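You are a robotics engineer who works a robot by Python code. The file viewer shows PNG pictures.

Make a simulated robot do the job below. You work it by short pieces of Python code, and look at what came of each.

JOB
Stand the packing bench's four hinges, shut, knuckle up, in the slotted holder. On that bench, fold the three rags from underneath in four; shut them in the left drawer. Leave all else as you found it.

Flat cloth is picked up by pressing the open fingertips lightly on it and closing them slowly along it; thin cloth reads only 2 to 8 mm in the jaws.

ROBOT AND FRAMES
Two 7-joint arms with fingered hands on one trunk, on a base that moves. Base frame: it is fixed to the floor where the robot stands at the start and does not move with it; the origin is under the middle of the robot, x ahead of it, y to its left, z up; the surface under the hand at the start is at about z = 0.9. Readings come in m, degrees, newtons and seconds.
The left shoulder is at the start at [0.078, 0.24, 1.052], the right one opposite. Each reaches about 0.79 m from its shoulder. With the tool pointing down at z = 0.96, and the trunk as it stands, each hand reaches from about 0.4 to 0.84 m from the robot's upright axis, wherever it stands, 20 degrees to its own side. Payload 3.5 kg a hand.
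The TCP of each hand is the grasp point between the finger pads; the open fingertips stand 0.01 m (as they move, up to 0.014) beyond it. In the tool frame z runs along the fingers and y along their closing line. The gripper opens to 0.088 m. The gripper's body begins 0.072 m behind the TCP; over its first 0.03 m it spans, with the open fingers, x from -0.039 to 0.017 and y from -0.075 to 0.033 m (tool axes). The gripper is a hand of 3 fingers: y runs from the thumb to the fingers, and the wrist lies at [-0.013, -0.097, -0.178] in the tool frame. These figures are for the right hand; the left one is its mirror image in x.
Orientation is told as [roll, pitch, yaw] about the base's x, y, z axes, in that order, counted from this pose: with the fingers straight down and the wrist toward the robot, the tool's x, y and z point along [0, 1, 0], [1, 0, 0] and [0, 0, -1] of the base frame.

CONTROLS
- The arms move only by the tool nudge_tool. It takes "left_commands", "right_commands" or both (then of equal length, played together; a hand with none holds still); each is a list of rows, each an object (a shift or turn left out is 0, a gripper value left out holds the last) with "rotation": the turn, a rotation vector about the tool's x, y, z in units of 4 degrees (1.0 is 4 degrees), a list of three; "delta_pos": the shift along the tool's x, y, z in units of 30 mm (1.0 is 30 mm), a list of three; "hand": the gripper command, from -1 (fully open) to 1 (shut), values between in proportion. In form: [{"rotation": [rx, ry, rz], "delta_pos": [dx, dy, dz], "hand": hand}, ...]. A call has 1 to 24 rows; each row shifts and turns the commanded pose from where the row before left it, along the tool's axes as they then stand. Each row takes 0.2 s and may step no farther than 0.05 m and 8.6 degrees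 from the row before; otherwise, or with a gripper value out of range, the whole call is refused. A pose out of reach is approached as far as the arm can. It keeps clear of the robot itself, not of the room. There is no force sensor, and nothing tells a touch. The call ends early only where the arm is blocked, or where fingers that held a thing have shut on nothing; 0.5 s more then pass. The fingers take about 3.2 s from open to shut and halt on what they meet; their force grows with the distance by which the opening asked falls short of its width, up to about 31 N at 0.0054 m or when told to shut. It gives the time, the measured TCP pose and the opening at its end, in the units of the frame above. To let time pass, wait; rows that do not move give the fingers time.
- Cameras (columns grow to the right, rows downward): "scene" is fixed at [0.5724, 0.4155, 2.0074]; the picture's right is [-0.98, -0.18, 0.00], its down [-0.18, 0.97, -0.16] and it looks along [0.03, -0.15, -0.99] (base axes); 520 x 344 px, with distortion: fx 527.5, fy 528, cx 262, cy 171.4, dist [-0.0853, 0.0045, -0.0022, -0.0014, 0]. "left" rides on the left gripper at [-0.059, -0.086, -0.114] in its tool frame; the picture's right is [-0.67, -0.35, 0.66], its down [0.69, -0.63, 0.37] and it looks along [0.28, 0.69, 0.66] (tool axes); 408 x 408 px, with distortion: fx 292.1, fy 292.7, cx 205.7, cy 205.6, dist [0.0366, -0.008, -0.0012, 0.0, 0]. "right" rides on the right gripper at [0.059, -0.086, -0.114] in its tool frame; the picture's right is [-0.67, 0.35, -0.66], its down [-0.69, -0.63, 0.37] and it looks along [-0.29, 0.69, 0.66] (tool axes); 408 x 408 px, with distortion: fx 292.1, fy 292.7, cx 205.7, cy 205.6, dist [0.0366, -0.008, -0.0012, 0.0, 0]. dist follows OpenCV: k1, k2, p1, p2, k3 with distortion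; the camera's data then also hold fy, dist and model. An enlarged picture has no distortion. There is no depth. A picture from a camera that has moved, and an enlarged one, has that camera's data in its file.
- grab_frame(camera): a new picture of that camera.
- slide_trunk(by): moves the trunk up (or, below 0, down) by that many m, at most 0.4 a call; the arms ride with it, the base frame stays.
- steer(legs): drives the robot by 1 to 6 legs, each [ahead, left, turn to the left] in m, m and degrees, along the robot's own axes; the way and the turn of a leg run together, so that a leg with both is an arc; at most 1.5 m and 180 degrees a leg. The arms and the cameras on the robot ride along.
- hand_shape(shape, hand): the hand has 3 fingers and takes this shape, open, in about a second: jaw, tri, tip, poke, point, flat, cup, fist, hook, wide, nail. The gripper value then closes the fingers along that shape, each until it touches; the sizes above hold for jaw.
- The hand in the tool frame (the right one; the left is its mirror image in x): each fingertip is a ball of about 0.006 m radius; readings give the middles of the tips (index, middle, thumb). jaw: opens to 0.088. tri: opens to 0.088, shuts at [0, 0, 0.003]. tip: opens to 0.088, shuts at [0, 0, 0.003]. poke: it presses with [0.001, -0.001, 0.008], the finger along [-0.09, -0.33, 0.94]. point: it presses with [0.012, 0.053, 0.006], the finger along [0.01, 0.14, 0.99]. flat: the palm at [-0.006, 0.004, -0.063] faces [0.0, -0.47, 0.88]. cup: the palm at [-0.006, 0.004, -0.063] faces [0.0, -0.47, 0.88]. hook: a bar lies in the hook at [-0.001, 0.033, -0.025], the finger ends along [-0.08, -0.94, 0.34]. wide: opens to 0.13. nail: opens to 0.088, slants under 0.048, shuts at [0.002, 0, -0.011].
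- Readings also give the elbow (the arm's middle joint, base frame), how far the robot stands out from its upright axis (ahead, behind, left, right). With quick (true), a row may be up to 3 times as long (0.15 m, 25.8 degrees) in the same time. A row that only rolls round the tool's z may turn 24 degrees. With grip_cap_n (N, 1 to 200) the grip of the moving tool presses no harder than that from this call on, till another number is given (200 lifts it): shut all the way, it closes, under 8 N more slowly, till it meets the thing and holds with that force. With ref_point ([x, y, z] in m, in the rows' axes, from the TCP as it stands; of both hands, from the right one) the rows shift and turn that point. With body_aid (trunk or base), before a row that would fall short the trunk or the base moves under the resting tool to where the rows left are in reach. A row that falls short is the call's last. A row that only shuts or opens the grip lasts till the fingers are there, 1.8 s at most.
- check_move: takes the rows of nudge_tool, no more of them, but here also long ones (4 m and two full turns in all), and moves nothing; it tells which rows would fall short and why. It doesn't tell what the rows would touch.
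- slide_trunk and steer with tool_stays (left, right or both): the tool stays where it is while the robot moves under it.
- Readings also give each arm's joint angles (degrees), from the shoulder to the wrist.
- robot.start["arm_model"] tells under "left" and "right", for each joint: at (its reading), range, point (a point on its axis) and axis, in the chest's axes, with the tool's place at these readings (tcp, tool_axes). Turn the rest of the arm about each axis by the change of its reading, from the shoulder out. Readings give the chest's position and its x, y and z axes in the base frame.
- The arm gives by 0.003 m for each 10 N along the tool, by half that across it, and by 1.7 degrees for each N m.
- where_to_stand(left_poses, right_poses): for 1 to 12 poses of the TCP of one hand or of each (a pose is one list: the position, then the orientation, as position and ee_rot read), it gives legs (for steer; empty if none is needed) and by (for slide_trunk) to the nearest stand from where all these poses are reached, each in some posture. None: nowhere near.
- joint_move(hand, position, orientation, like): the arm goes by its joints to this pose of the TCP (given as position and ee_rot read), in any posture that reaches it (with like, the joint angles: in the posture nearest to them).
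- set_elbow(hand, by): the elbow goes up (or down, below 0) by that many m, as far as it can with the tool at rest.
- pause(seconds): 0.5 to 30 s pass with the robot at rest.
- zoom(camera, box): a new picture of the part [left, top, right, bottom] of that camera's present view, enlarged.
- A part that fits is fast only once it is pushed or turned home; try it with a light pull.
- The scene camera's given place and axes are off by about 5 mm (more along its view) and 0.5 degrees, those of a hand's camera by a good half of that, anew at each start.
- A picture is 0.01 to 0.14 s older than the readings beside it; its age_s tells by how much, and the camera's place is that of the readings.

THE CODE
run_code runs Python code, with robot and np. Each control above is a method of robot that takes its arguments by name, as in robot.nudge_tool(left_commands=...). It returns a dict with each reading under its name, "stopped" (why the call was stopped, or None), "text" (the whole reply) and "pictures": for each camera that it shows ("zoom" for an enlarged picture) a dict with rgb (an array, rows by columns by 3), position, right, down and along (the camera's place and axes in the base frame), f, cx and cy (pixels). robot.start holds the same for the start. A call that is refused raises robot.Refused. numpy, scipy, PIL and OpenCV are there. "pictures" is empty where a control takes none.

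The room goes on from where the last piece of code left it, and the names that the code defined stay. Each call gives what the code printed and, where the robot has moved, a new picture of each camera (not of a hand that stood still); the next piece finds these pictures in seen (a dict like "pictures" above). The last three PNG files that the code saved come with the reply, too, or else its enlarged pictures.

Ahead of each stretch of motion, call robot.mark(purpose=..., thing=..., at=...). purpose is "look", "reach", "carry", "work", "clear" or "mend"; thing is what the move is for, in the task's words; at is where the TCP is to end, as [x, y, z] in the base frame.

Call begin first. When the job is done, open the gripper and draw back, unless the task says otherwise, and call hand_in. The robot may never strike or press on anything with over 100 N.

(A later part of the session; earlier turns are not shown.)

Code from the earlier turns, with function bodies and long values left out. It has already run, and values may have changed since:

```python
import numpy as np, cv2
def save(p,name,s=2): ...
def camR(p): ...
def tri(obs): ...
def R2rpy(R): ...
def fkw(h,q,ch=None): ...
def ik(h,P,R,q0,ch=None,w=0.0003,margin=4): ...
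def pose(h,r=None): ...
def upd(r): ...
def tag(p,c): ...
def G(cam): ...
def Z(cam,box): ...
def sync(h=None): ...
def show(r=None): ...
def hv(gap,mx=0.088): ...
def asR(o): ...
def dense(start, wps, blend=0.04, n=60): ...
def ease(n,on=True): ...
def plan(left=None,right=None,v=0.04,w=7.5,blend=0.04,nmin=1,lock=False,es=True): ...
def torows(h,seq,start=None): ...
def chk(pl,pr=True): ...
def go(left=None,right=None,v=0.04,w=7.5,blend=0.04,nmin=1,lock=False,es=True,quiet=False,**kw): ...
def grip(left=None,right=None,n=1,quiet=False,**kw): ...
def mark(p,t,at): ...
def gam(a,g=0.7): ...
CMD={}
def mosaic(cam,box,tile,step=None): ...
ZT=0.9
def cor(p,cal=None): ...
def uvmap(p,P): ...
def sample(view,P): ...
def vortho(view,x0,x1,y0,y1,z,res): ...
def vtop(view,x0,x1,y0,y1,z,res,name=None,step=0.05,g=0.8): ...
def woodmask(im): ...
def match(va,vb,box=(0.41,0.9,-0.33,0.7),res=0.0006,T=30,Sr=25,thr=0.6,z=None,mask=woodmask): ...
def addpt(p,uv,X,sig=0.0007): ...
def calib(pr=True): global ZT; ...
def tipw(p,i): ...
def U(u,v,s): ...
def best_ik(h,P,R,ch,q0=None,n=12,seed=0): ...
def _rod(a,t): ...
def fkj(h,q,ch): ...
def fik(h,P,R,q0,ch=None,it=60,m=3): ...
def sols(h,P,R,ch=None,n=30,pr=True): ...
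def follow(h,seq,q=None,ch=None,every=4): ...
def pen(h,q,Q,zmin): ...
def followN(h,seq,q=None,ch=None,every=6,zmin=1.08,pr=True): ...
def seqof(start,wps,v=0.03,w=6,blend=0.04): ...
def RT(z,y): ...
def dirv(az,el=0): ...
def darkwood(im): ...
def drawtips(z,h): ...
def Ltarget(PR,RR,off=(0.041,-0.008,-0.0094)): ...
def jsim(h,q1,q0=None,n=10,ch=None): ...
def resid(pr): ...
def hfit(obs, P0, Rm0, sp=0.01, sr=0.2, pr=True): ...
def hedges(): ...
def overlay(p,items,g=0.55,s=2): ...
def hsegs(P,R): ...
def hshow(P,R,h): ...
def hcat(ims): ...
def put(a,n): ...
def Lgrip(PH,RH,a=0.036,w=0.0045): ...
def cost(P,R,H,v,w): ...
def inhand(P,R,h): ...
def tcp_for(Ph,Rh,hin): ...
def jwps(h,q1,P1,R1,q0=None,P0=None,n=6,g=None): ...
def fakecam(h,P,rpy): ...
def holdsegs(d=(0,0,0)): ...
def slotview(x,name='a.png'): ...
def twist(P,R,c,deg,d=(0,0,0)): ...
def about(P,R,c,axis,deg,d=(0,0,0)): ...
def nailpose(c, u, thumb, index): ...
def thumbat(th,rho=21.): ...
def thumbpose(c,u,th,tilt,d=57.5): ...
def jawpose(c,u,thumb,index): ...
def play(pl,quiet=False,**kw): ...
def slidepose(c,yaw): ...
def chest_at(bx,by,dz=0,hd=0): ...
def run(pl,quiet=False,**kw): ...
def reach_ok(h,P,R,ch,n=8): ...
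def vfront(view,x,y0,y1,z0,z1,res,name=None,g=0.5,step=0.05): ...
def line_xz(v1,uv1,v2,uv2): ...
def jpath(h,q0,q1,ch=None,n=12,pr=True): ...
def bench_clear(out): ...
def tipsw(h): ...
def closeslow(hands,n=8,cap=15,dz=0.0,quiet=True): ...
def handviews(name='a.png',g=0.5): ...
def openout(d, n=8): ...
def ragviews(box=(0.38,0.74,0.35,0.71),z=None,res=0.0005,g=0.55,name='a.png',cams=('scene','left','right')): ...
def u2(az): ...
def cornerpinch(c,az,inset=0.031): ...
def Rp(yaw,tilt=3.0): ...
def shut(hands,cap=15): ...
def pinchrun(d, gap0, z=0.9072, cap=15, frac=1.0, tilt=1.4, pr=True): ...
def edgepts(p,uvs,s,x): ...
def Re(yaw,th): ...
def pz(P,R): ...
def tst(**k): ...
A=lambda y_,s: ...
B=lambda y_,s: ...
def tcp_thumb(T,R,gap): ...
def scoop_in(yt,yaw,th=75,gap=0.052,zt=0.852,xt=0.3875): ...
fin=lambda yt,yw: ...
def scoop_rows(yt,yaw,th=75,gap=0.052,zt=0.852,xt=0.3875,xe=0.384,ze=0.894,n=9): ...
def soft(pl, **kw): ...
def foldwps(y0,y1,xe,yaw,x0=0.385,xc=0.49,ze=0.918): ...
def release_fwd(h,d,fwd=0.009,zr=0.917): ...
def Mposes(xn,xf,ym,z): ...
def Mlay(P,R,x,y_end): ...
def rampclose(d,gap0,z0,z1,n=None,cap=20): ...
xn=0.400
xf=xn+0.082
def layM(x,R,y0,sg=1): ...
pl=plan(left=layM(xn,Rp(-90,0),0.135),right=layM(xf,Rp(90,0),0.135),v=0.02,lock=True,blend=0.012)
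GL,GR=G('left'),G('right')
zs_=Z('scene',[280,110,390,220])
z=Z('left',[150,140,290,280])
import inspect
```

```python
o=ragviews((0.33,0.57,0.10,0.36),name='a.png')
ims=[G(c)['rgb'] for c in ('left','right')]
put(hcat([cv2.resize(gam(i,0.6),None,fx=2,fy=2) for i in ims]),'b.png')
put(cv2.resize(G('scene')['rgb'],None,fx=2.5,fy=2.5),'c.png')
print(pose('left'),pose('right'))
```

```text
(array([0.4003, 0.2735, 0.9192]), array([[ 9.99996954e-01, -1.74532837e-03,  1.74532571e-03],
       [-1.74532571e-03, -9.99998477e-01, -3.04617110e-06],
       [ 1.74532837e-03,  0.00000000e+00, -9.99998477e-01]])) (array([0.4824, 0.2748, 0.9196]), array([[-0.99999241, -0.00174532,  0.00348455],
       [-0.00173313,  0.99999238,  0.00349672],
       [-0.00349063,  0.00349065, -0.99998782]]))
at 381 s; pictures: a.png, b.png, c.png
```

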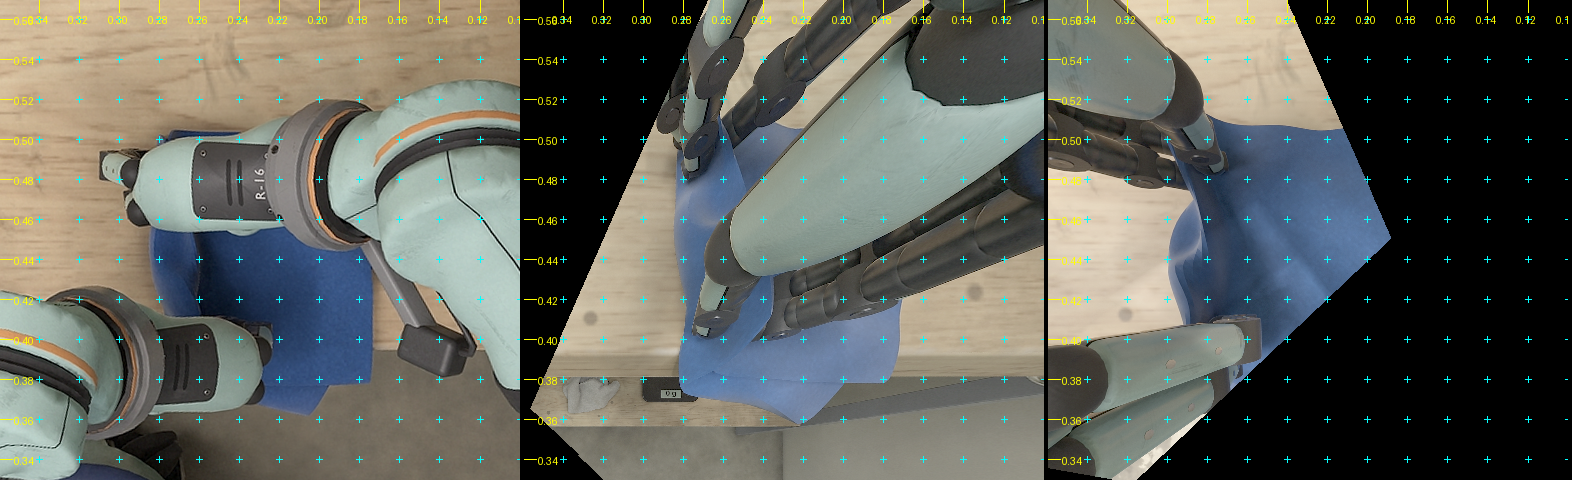

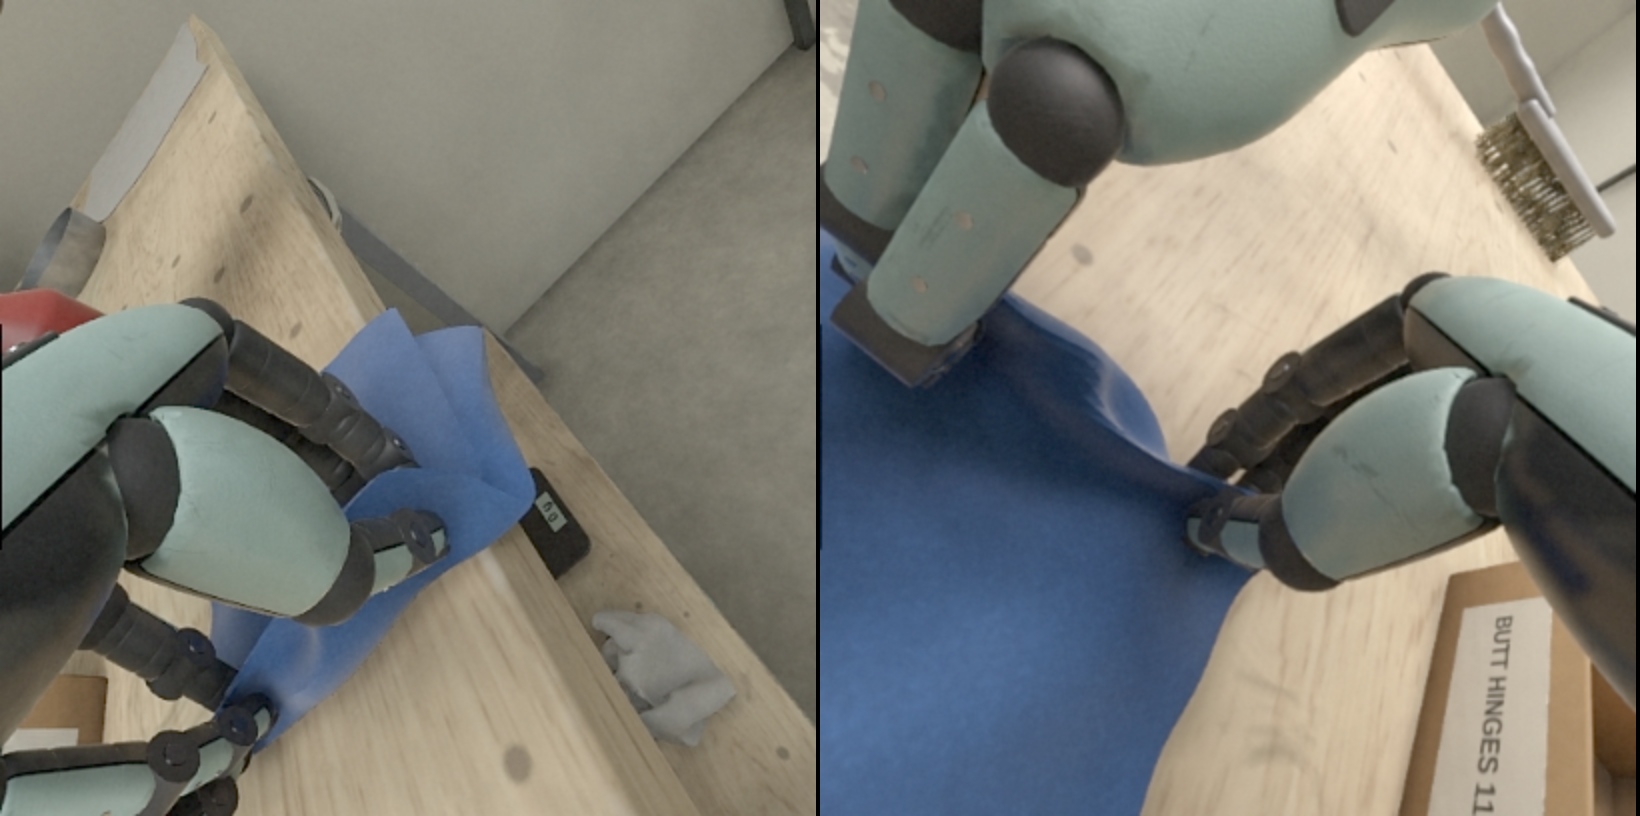

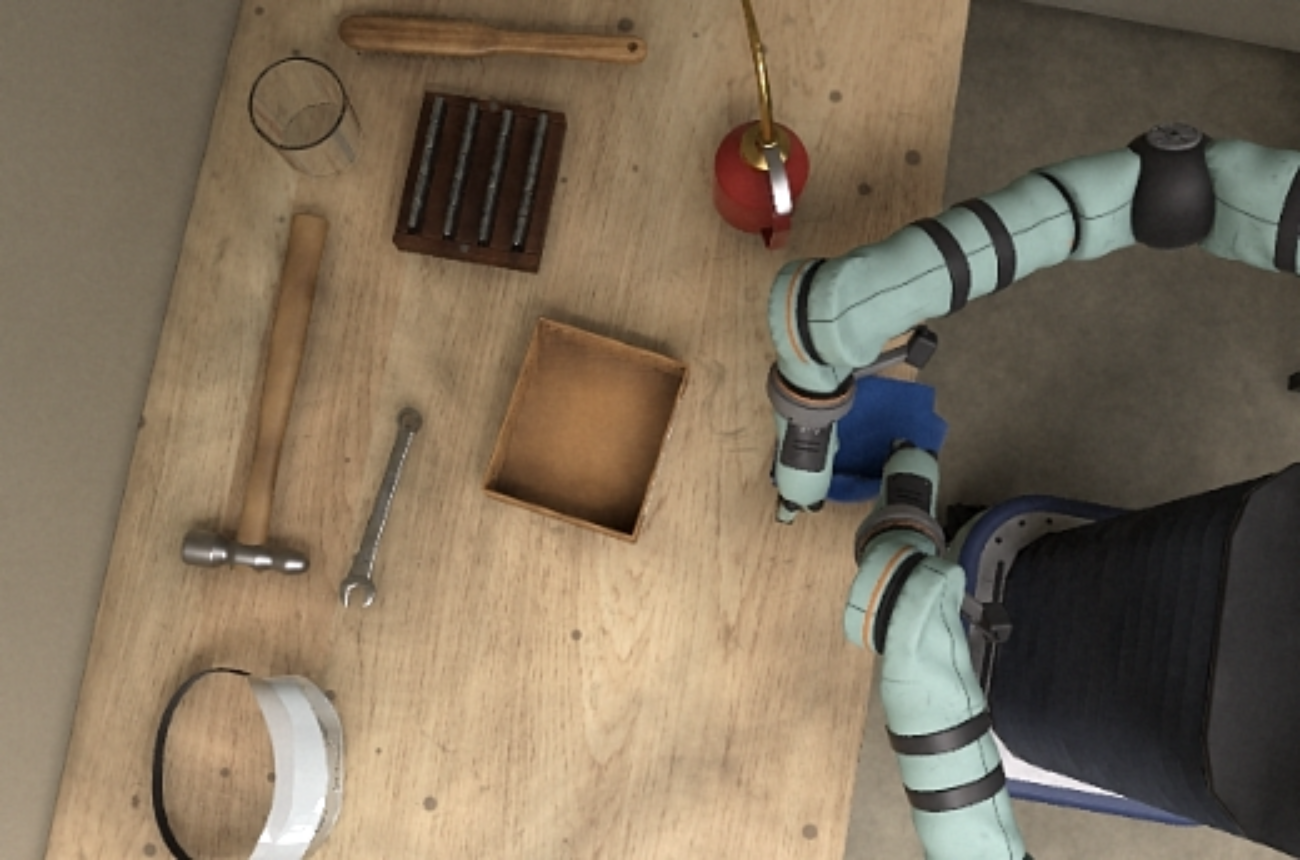

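```python
sync()
Rl,Rr=CMD['left'][1],CMD['right'][1]
def relay(x,R):
    return [([x,0.245,0.942],R),([x,0.17,1.01],R),([x,0.105,1.045],R),([x,0.078,1.036],R),([x,0.115,1.0],R),([x,0.187,0.937],R),([x,0.213,0.920],R),([x,0.258,0.918],R)]
pl=plan(left=relay(0.400,Rl),right=relay(0.484,Rr),v=0.02,lock=True,blend=0.015)
print(len(pl['left']))
print(chk(pl,pr=False)['text'][:600])
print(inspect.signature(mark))
```

```text
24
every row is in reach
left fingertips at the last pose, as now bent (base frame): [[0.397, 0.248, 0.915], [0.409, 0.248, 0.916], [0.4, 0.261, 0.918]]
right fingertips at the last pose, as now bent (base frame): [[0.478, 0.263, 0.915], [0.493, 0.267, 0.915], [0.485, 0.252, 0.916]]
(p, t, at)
at 381 s; pictures: scene
```

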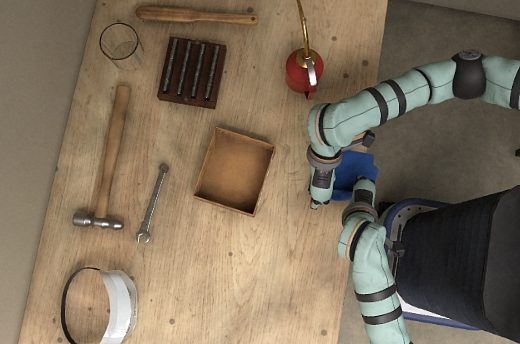

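```python
mark('mend','blue rag',[0.400,0.258,0.918])
r=soft(pl)
o=ragviews((0.33,0.57,0.08,0.34),name='a.png')
ims=[G(c)['rgb'] for c in ('left','right')]
put(hcat([cv2.resize(gam(i,0.6),None,fx=2,fy=2) for i in ims]),'b.png')
```

```text
left gap 0.0083 tips [[-2.9, 10.5, 2.4], [9.3, 9.4, 2.2], [-0.4, -3.5, 0.2]] [0.3998 0.2581 0.9185] off [-0.2  0.1  0.5] q [68.6, 23.1, -69.0, 84.0, 98.0, -61.5, -6.4]
right gap 0.0028 tips [[6.2, 5.9, 2.5], [-8.7, 8.7, 2.9], [-1.1, -7.0, 2.3]] [0.4833 0.2587 0.9182] off [-0.7  0.7  0.2] q [50.5, 28.2, -32.9, 74.6, 106.6, -94.9, -27.2]
at 386 s; pictures: scene, right, left, a.png, b.png
```

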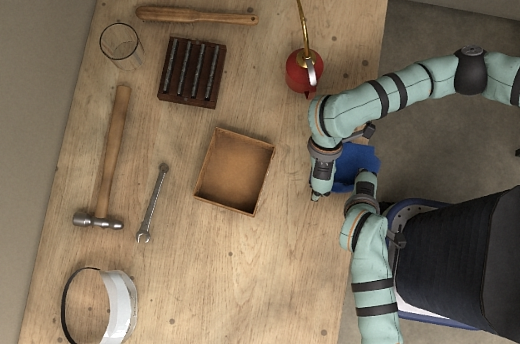

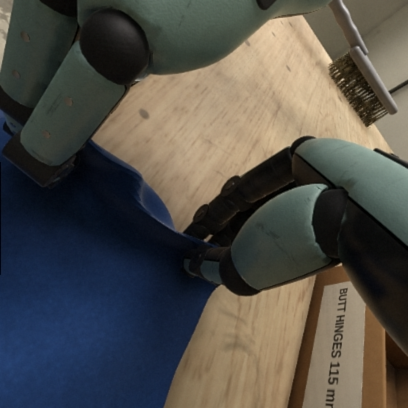

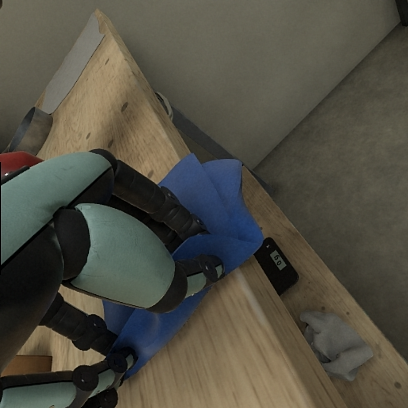

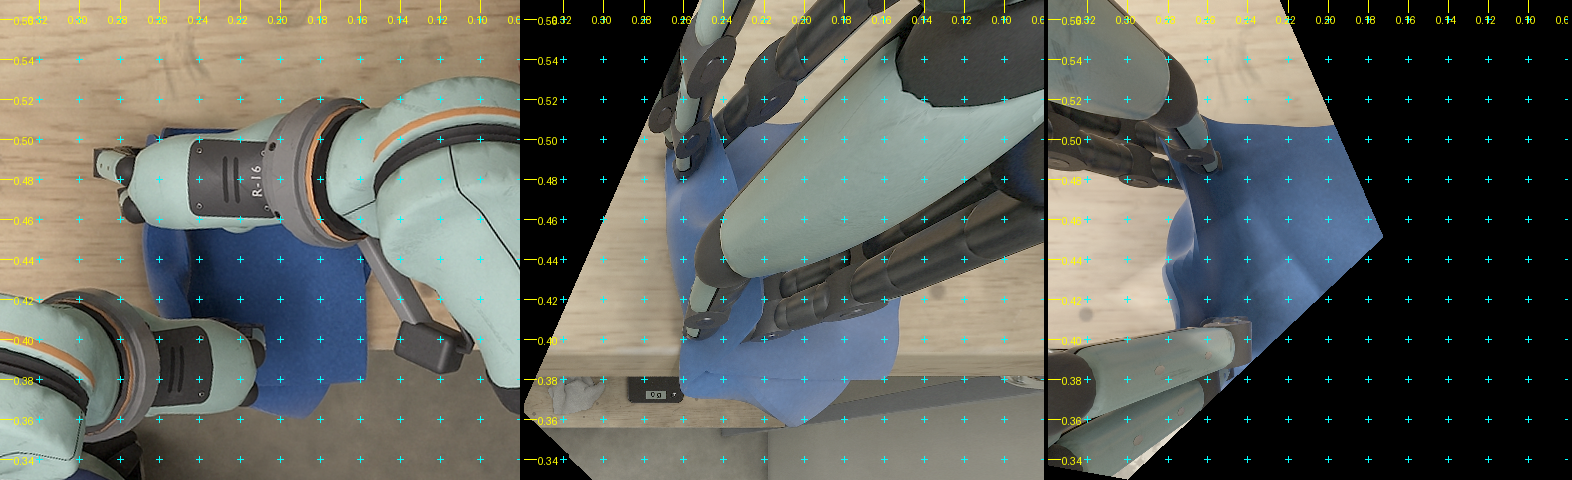

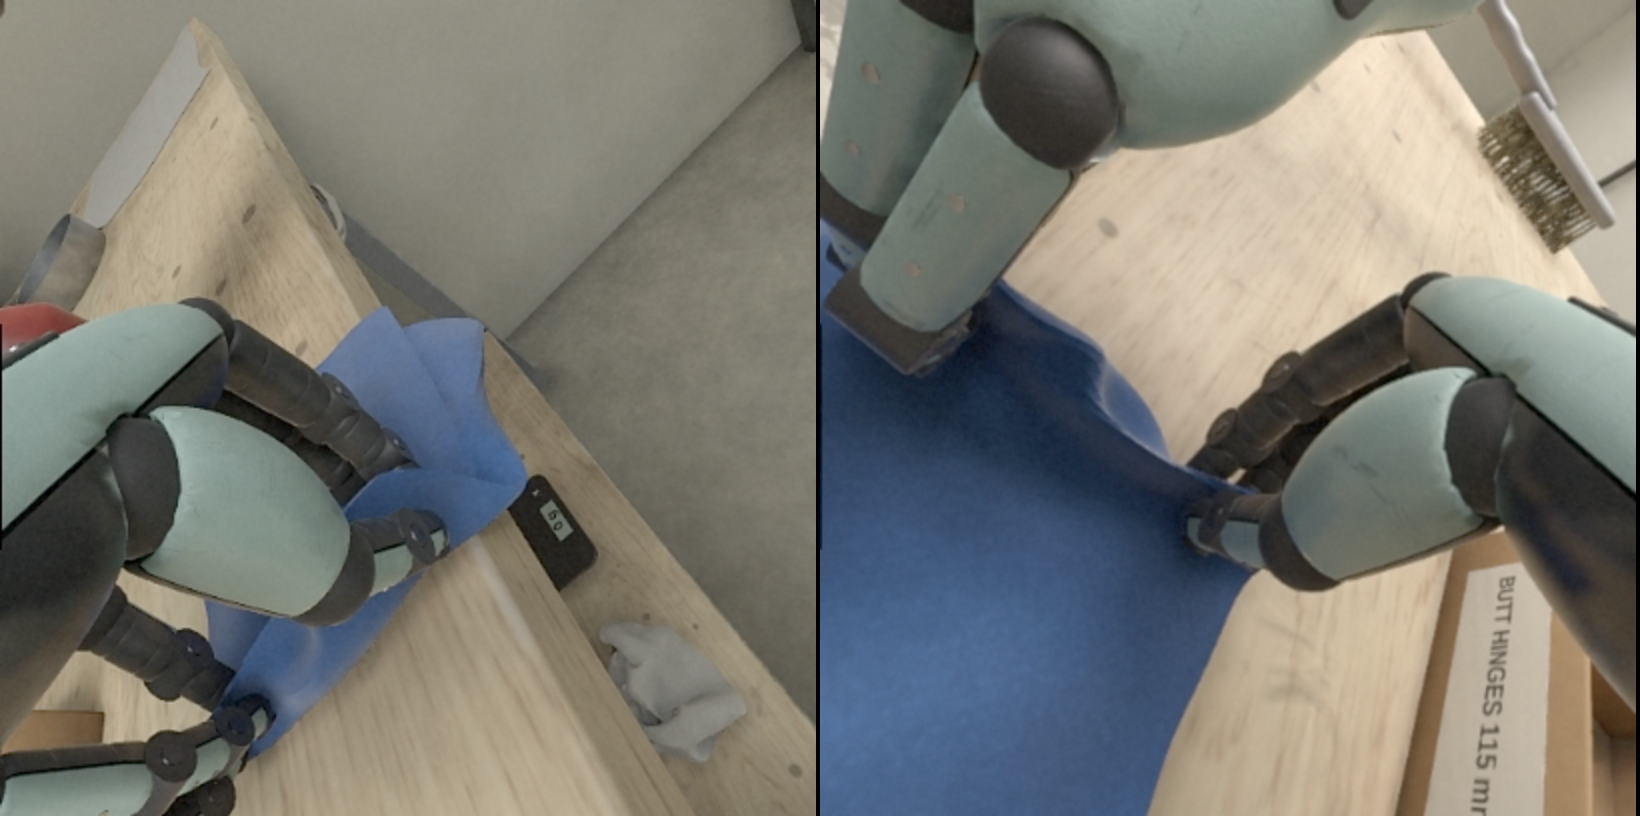

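```python
sl=release_fwd('left',[0,1,0],fwd=0.0,zr=0.916)[1:]
sr=release_fwd('right',[0,1,0],fwd=0.0,zr=0.921)[1:]
for s in (sl,sr):
    P,R,h=s[-1]
    s+= [(P+[0,0.004,0.03],R,hv(0.035)),(P+[0,0.006,0.06],R,hv(0.045))]
pl={'left':sl,'right':sr}
print(chk(pl,pr=False)['text'][:200])
mark('clear','blue rag',sl[-1][0])
r=soft(pl)
o=ragviews((0.33,0.57,0.08,0.34),name='a.png')
ims=[G(c)['rgb'] for c in ('left','right')]
put(hcat([cv2.resize(gam(i,0.6),None,fx=2,fy=2) for i in ims]),'b.png')
```

```text
every row is in reach
left fingertips at the last pose, as now bent (base frame): [[0.397, 0.294, 0.998], [0.409, 0.294, 0.999], [0.4, 0.307, 1.001]]
right fingertips at the last pose, as now bent (ba
left gap 0.0437 tips [[-5.2, 27.6, 3.9], [9.0, 28.2, 3.9], [1.0, -28.9, 1.6]] [0.4    0.3046 1.0009] off [ 0.   0.6 -0.1] q [73.9, 34.8, -65.2, 95.8, 107.5, -67.7, -1.1]
right gap 0.0437 tips [[4.7, 27.9, 4.0], [-9.3, 27.9, 3.1], [-1.4, -28.8, 2.0]] [0.4834 0.3049 1.0053] off [-0.6  0.9 -0.7] q [60.0, 27.3, -34.0, 78.5, 111.2, -100.1, -13.2]
at 389 s; pictures: scene, right, left, a.png, b.png
```

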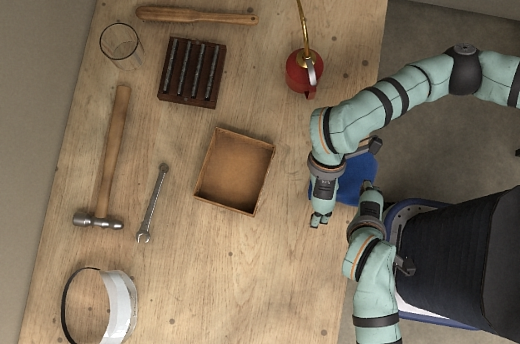

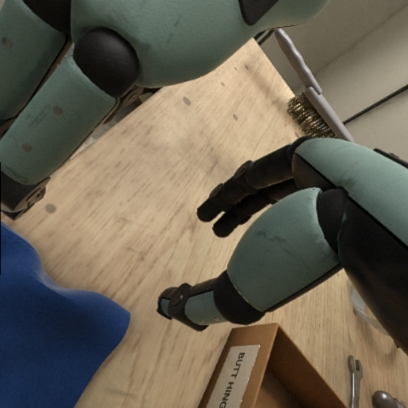

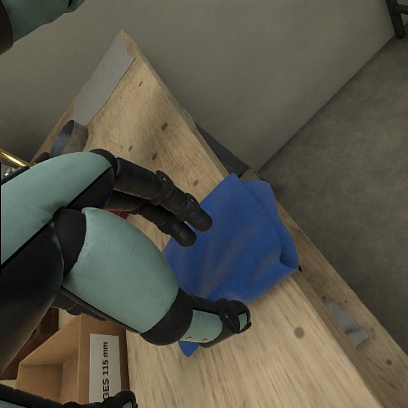

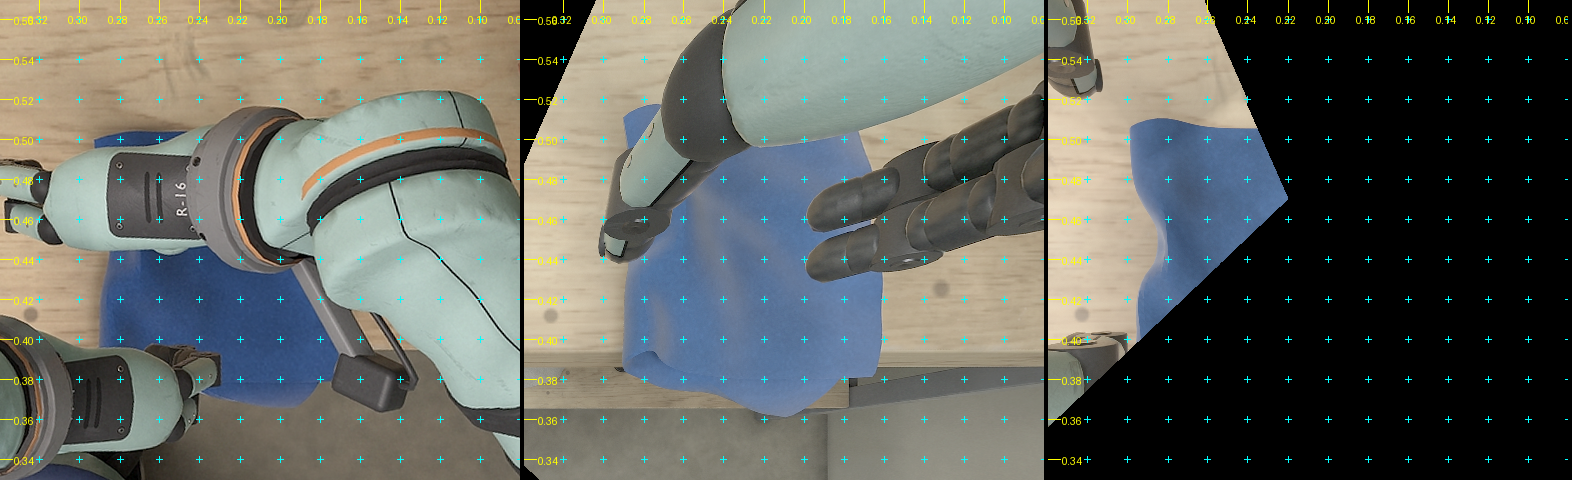

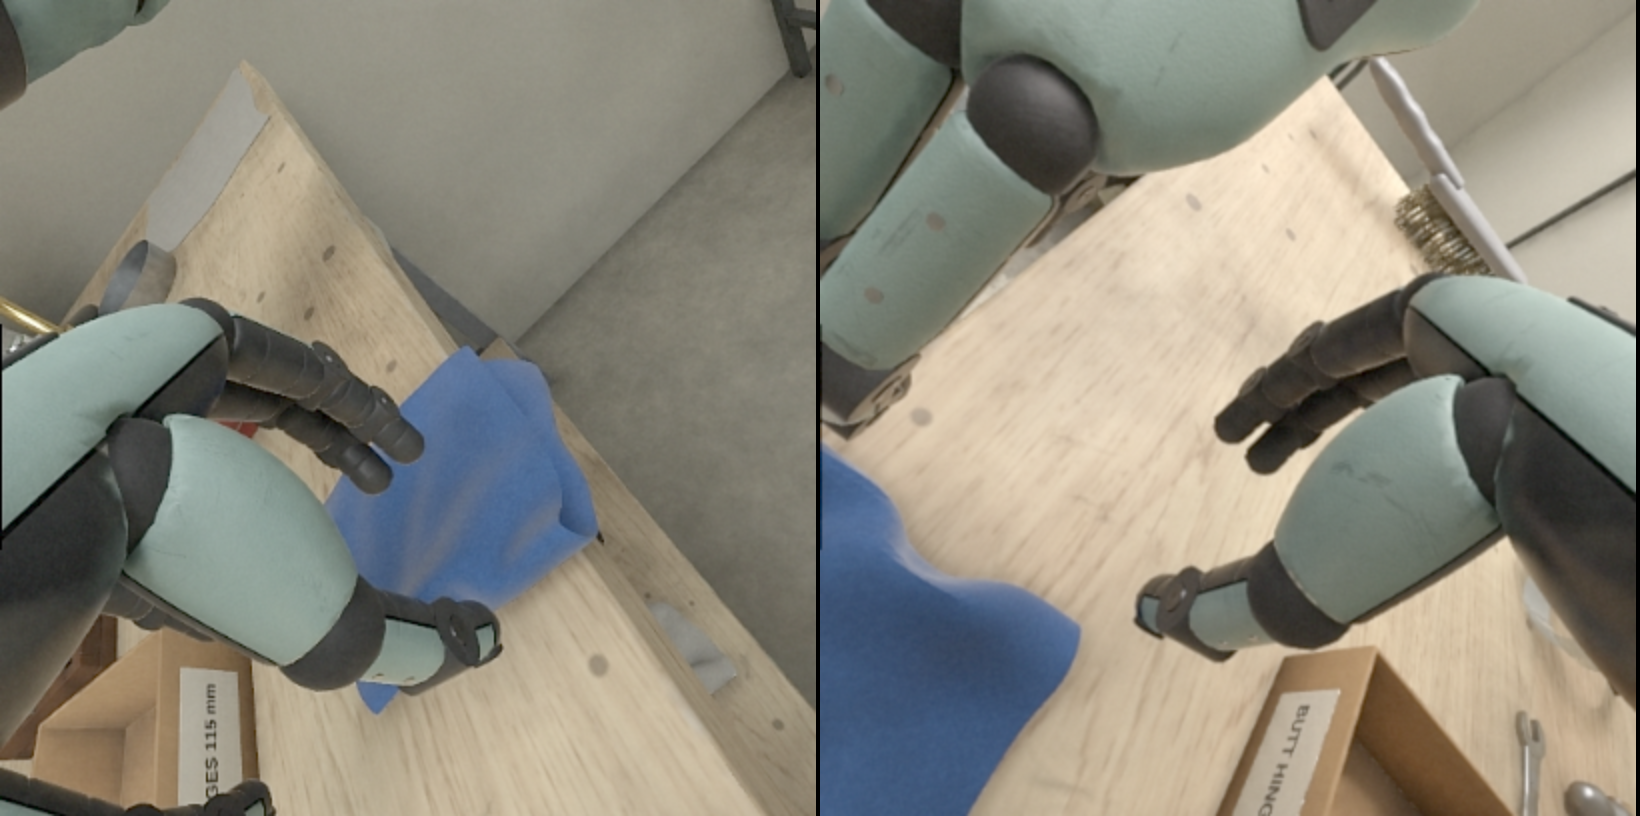

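```python
zl=Z('left',[200,160,320,280]);zs=Z('scene',[335,140,395,215])
print(zl['rgb'].shape,zs['rgb'].shape)
a=cv2.resize(gam(zl['rgb'],0.55),(900,900));b=cv2.resize(gam(zs['rgb'],0.6),(int(900*zs['rgb'].shape[1]/zs['rgb'].shape[0]),900))
put(hcat([a,b]),'a.png')
```

```text
(408, 408, 3) (347, 520, 3)
at 389 s; pictures: none, as the robot has not moved
```

```python
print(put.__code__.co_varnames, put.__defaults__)
import os;print(os.getcwd(),os.listdir('.'))
from PIL import Image
Image.fromarray(hcat([a,b]).astype(np.uint8)).save('d.png')
```

```text
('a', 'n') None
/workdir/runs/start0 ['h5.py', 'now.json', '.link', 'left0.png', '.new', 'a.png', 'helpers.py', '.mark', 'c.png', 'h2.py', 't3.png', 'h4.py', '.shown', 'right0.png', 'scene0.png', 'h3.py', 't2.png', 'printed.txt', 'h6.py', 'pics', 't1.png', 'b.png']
at 389 s; pictures: none, as the robot has not moved
```

View /workdir/runs/start0/d.png

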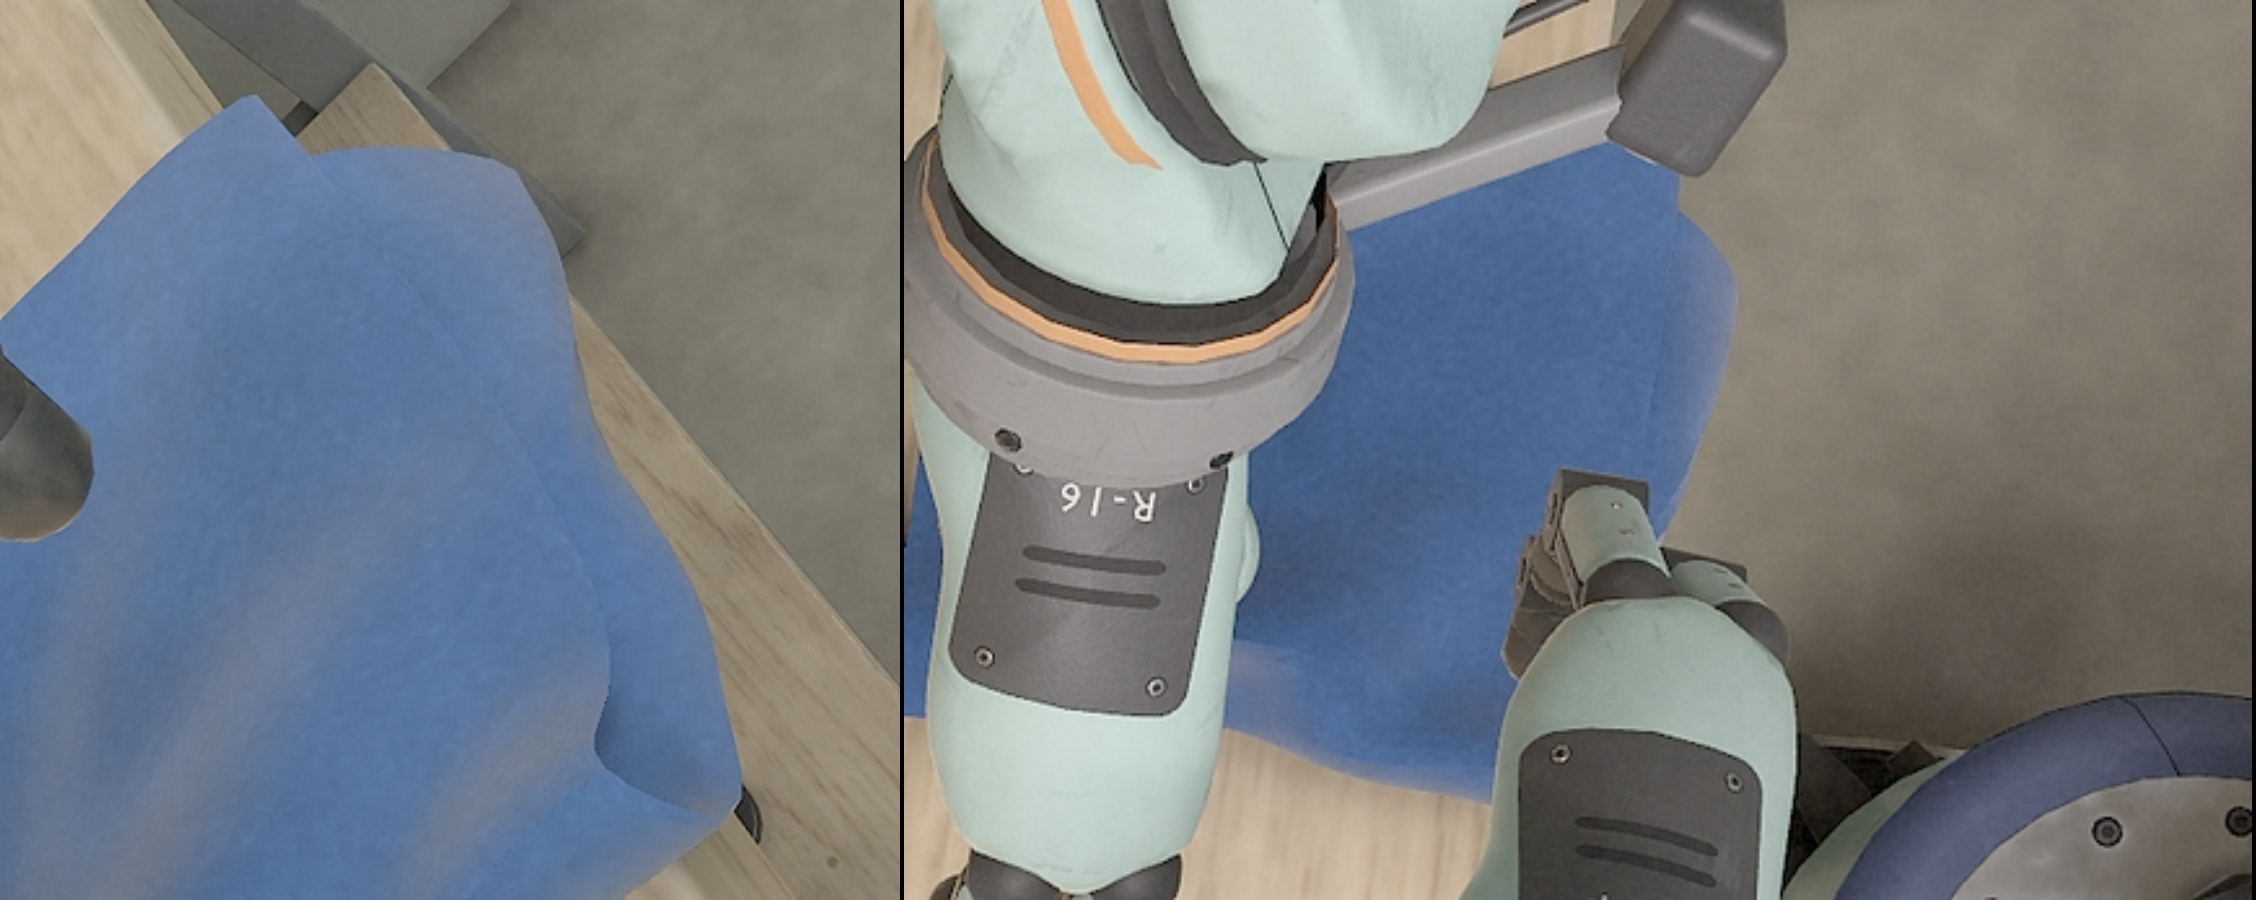

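```python
pl=plan(right=[([0.47,0.23,1.045],Rp(85,0)),([0.40,0.13,1.06],Rp(70,0)),([0.365,0.08,1.05],Rp(60,0))],v=0.035)
mark('clear','blue rag',[0.365,0.08,1.05])
run(pl)
o=ragviews((0.33,0.55,0.11,0.33),name='a.png',res=0.0004)
```

```text
t 391.1 stopped: None base [-0.0317, 0.3526, -0.6] trunk [-0.301, 0.153]
  left [0.4003, 0.304, 1.0007] [0.1, 0.0, -90.1] gap 0.0437 jaw q [74.1, 34.8, -65.2, 95.7, 107.7, -67.8, -1.2] elb [0.301, 0.668, 1.171] | off mm [ 0.3  0.  -0.3] deg 0.0
  right [0.3642, 0.0798, 1.0511] [0.3, 0.2, 59.9] gap 0.0439 jaw q [24.8, 68.8, -7.3, 120.1, 118.8, -90.8, 8.1] elb [0.101, -0.161, 1.134] | off mm [-0.8 -0.2  1.1] deg 0.4
at 391 s; pictures: scene, right, a.png
```

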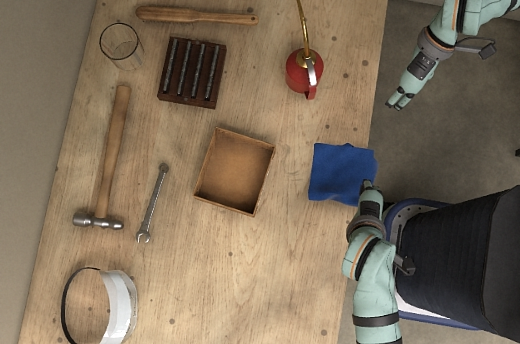

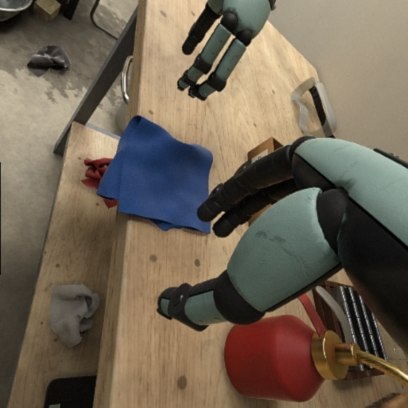

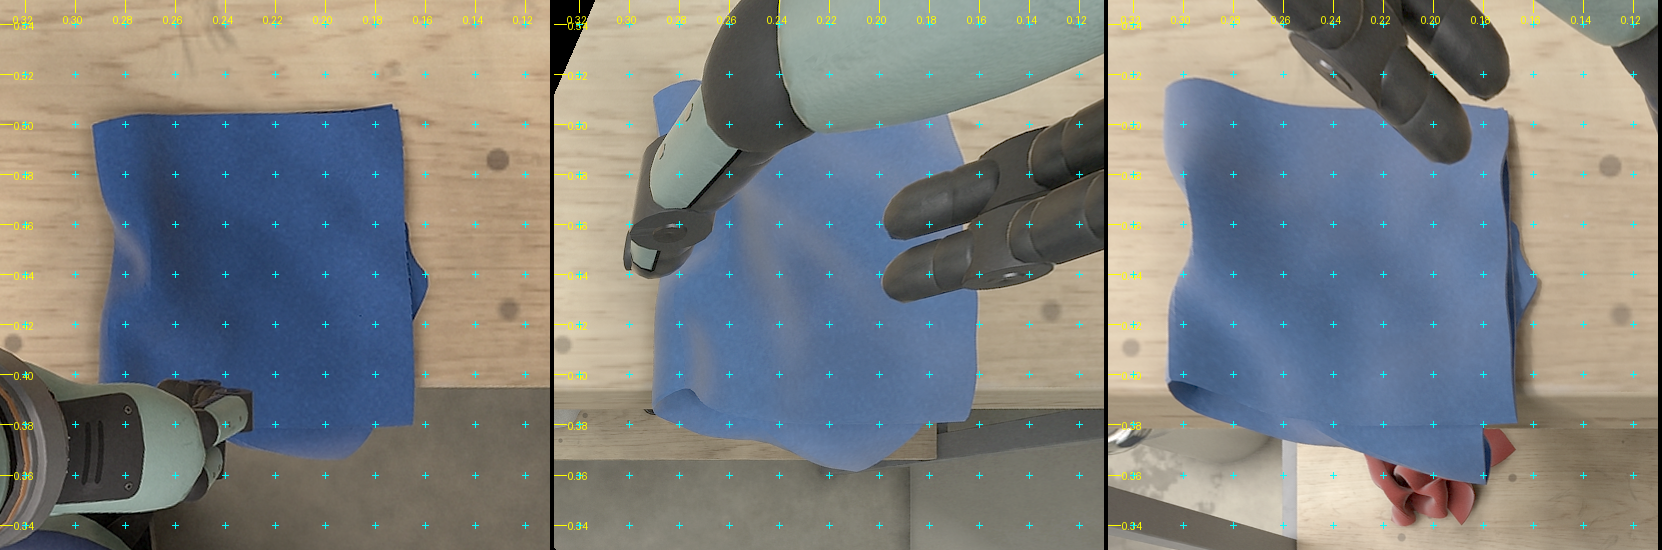

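```python
z1=Z('right',[90,165,160,235]);z2=Z('right',[150,175,220,245]);z3=Z('right',[90,105,220,235])
put(hcat([cv2.resize(gam(z['rgb'],0.5),(900,900),interpolation=cv2.INTER_CUBIC) for z in (z1,z2)]),'a.png')
put(cv2.resize(gam(z3['rgb'],0.5),(1000,1000),interpolation=cv2.INTER_CUBIC),'b.png')
```

```text
at 391 s; pictures: a.png, b.png
```

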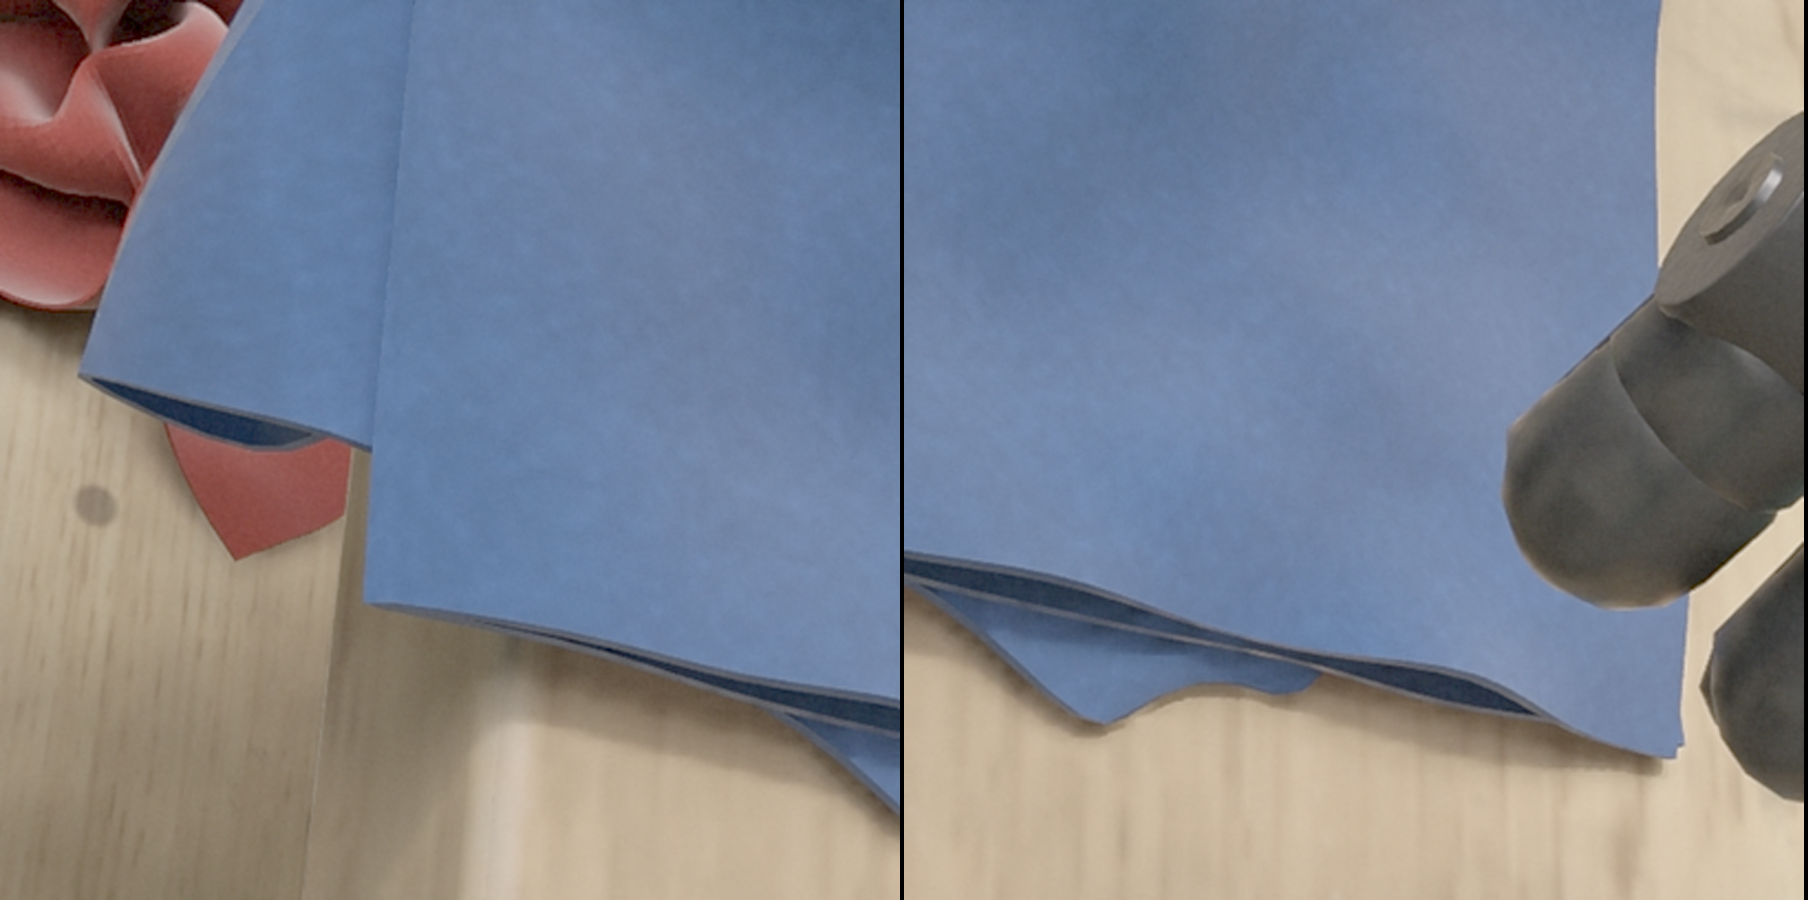

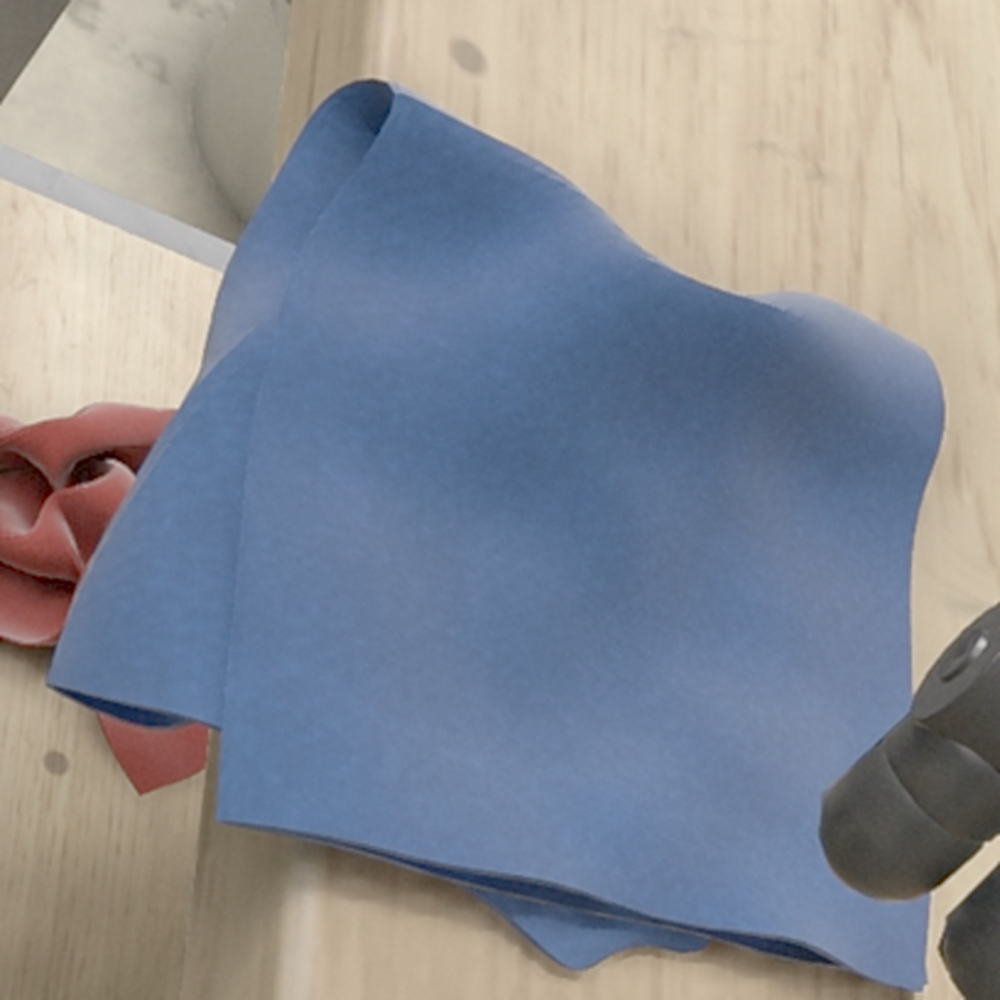

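```python
def tipsz(h,g):
    # tool-frame z of finger and thumb balls at gap g
    t=np.clip(g/0.044,0,1)
    zf=0.0027+(0.0039-0.0027)*np.sin(t*np.pi/2); zt=0.0027+(0.0018-0.0027)*t
    return zf,zt
def crease_pose(h,yaw,x,y_in,y_out,z_in,z_out):
    # inner ball at y_in, outer ball at y_out (ball centres); returns TCP,R,gap
    g=abs(y_out-y_in)-0.012;zf,zt=tipsz(h,g)
    fy=np.sign(Rp(yaw,0)[1,1])  # world y direction of the fingers' side
    f_is_out=(fy*np.sign(y_out-y_in)>0)
    zF,zT=(z_out,z_in) if f_is_out else (z_in,z_out)
    tilt=np.degrees(np.arcsin(np.clip(((zF-zT)+(zf-zt))/max(g+0.012,0.03),-1,1)))
    R=Rp(yaw,tilt);mid=np.array([x,(y_in+y_out)/2,(z_in+z_out)/2])
    return mid-R[:,2]*(zf+zt)/2,R,g
zb=ZT+0.006
yn_l,yn_r=0.290,0.292
PL,RL,gl=crease_pose('left',-90,0.407,yn_l-0.028-0.006,yn_l+0.008+0.006,zb+0.0028,zb+0.0002)
PR,RR,gr=crease_pose('right',90,0.481,yn_r-0.024-0.006,yn_r+0.008+0.006,zb+0.0028,zb+0.0002)
print(PL,R2rpy(RL),gl,PR,R2rpy(RR),gr)
pl=plan(left=[([0.404,0.292,0.975],RL,hv(gl)),(PL+[0,0,0.022],RL,hv(gl))],
        right=[([0.42,0.16,1.06],Rp(75,0),hv(gr)),([0.475,0.255,1.0],RR,hv(gr)),(PR+[0,0,0.022],RR,hv(gr))],v=0.035)
mark('mend','blue rag',PR)
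run(pl)
o=ragviews((0.35,0.55,0.20,0.36),name='a.png',res=0.0003)
print(tipsw('left'),tipsw('right'))
```

```text
[0.407      0.28027184 0.91102882] [  0.          -5.36469836 -90.        ] 0.036000000000000046 [0.481      0.28405664 0.911052  ] [ 0.          1.11199357 90.        ] 0.03200000000000004
t 393.6 stopped: None base [-0.0317, 0.3525, -0.6] trunk [-0.301, 0.153]
  left [0.4067, 0.281, 0.933] [-0.1, -5.2, -89.9] gap 0.0338 jaw q [65.0, 28.3, -65.1, 87.7, 100.9, -59.6, -11.9] elb [0.287, 0.65, 1.117] | off mm [-0.3  0.7 -0. ] deg 0.2
  right [0.4803, 0.2847, 0.9327] [0.4, 1.5, 89.9] gap 0.0336 jaw q [53.0, 25.8, -34.1, 75.2, 105.0, -96.5, -21.7] elb [0.254, 0.035, 1.07] | off mm [-0.7  0.6 -0.4] deg 0.6
[[0.40093518 0.25704396 0.93137372]
 [0.41523388 0.25688549 0.93046163]
 [0.40645354 0.30452031 0.92774699]] [[0.47591777 0.3064251  0.92926111]
 [0.48931952 0.30680436 0.92935705]
 [0.48064476 0.26145227 0.93120528]]
at 394 s; pictures: scene, right, left, a.png
```

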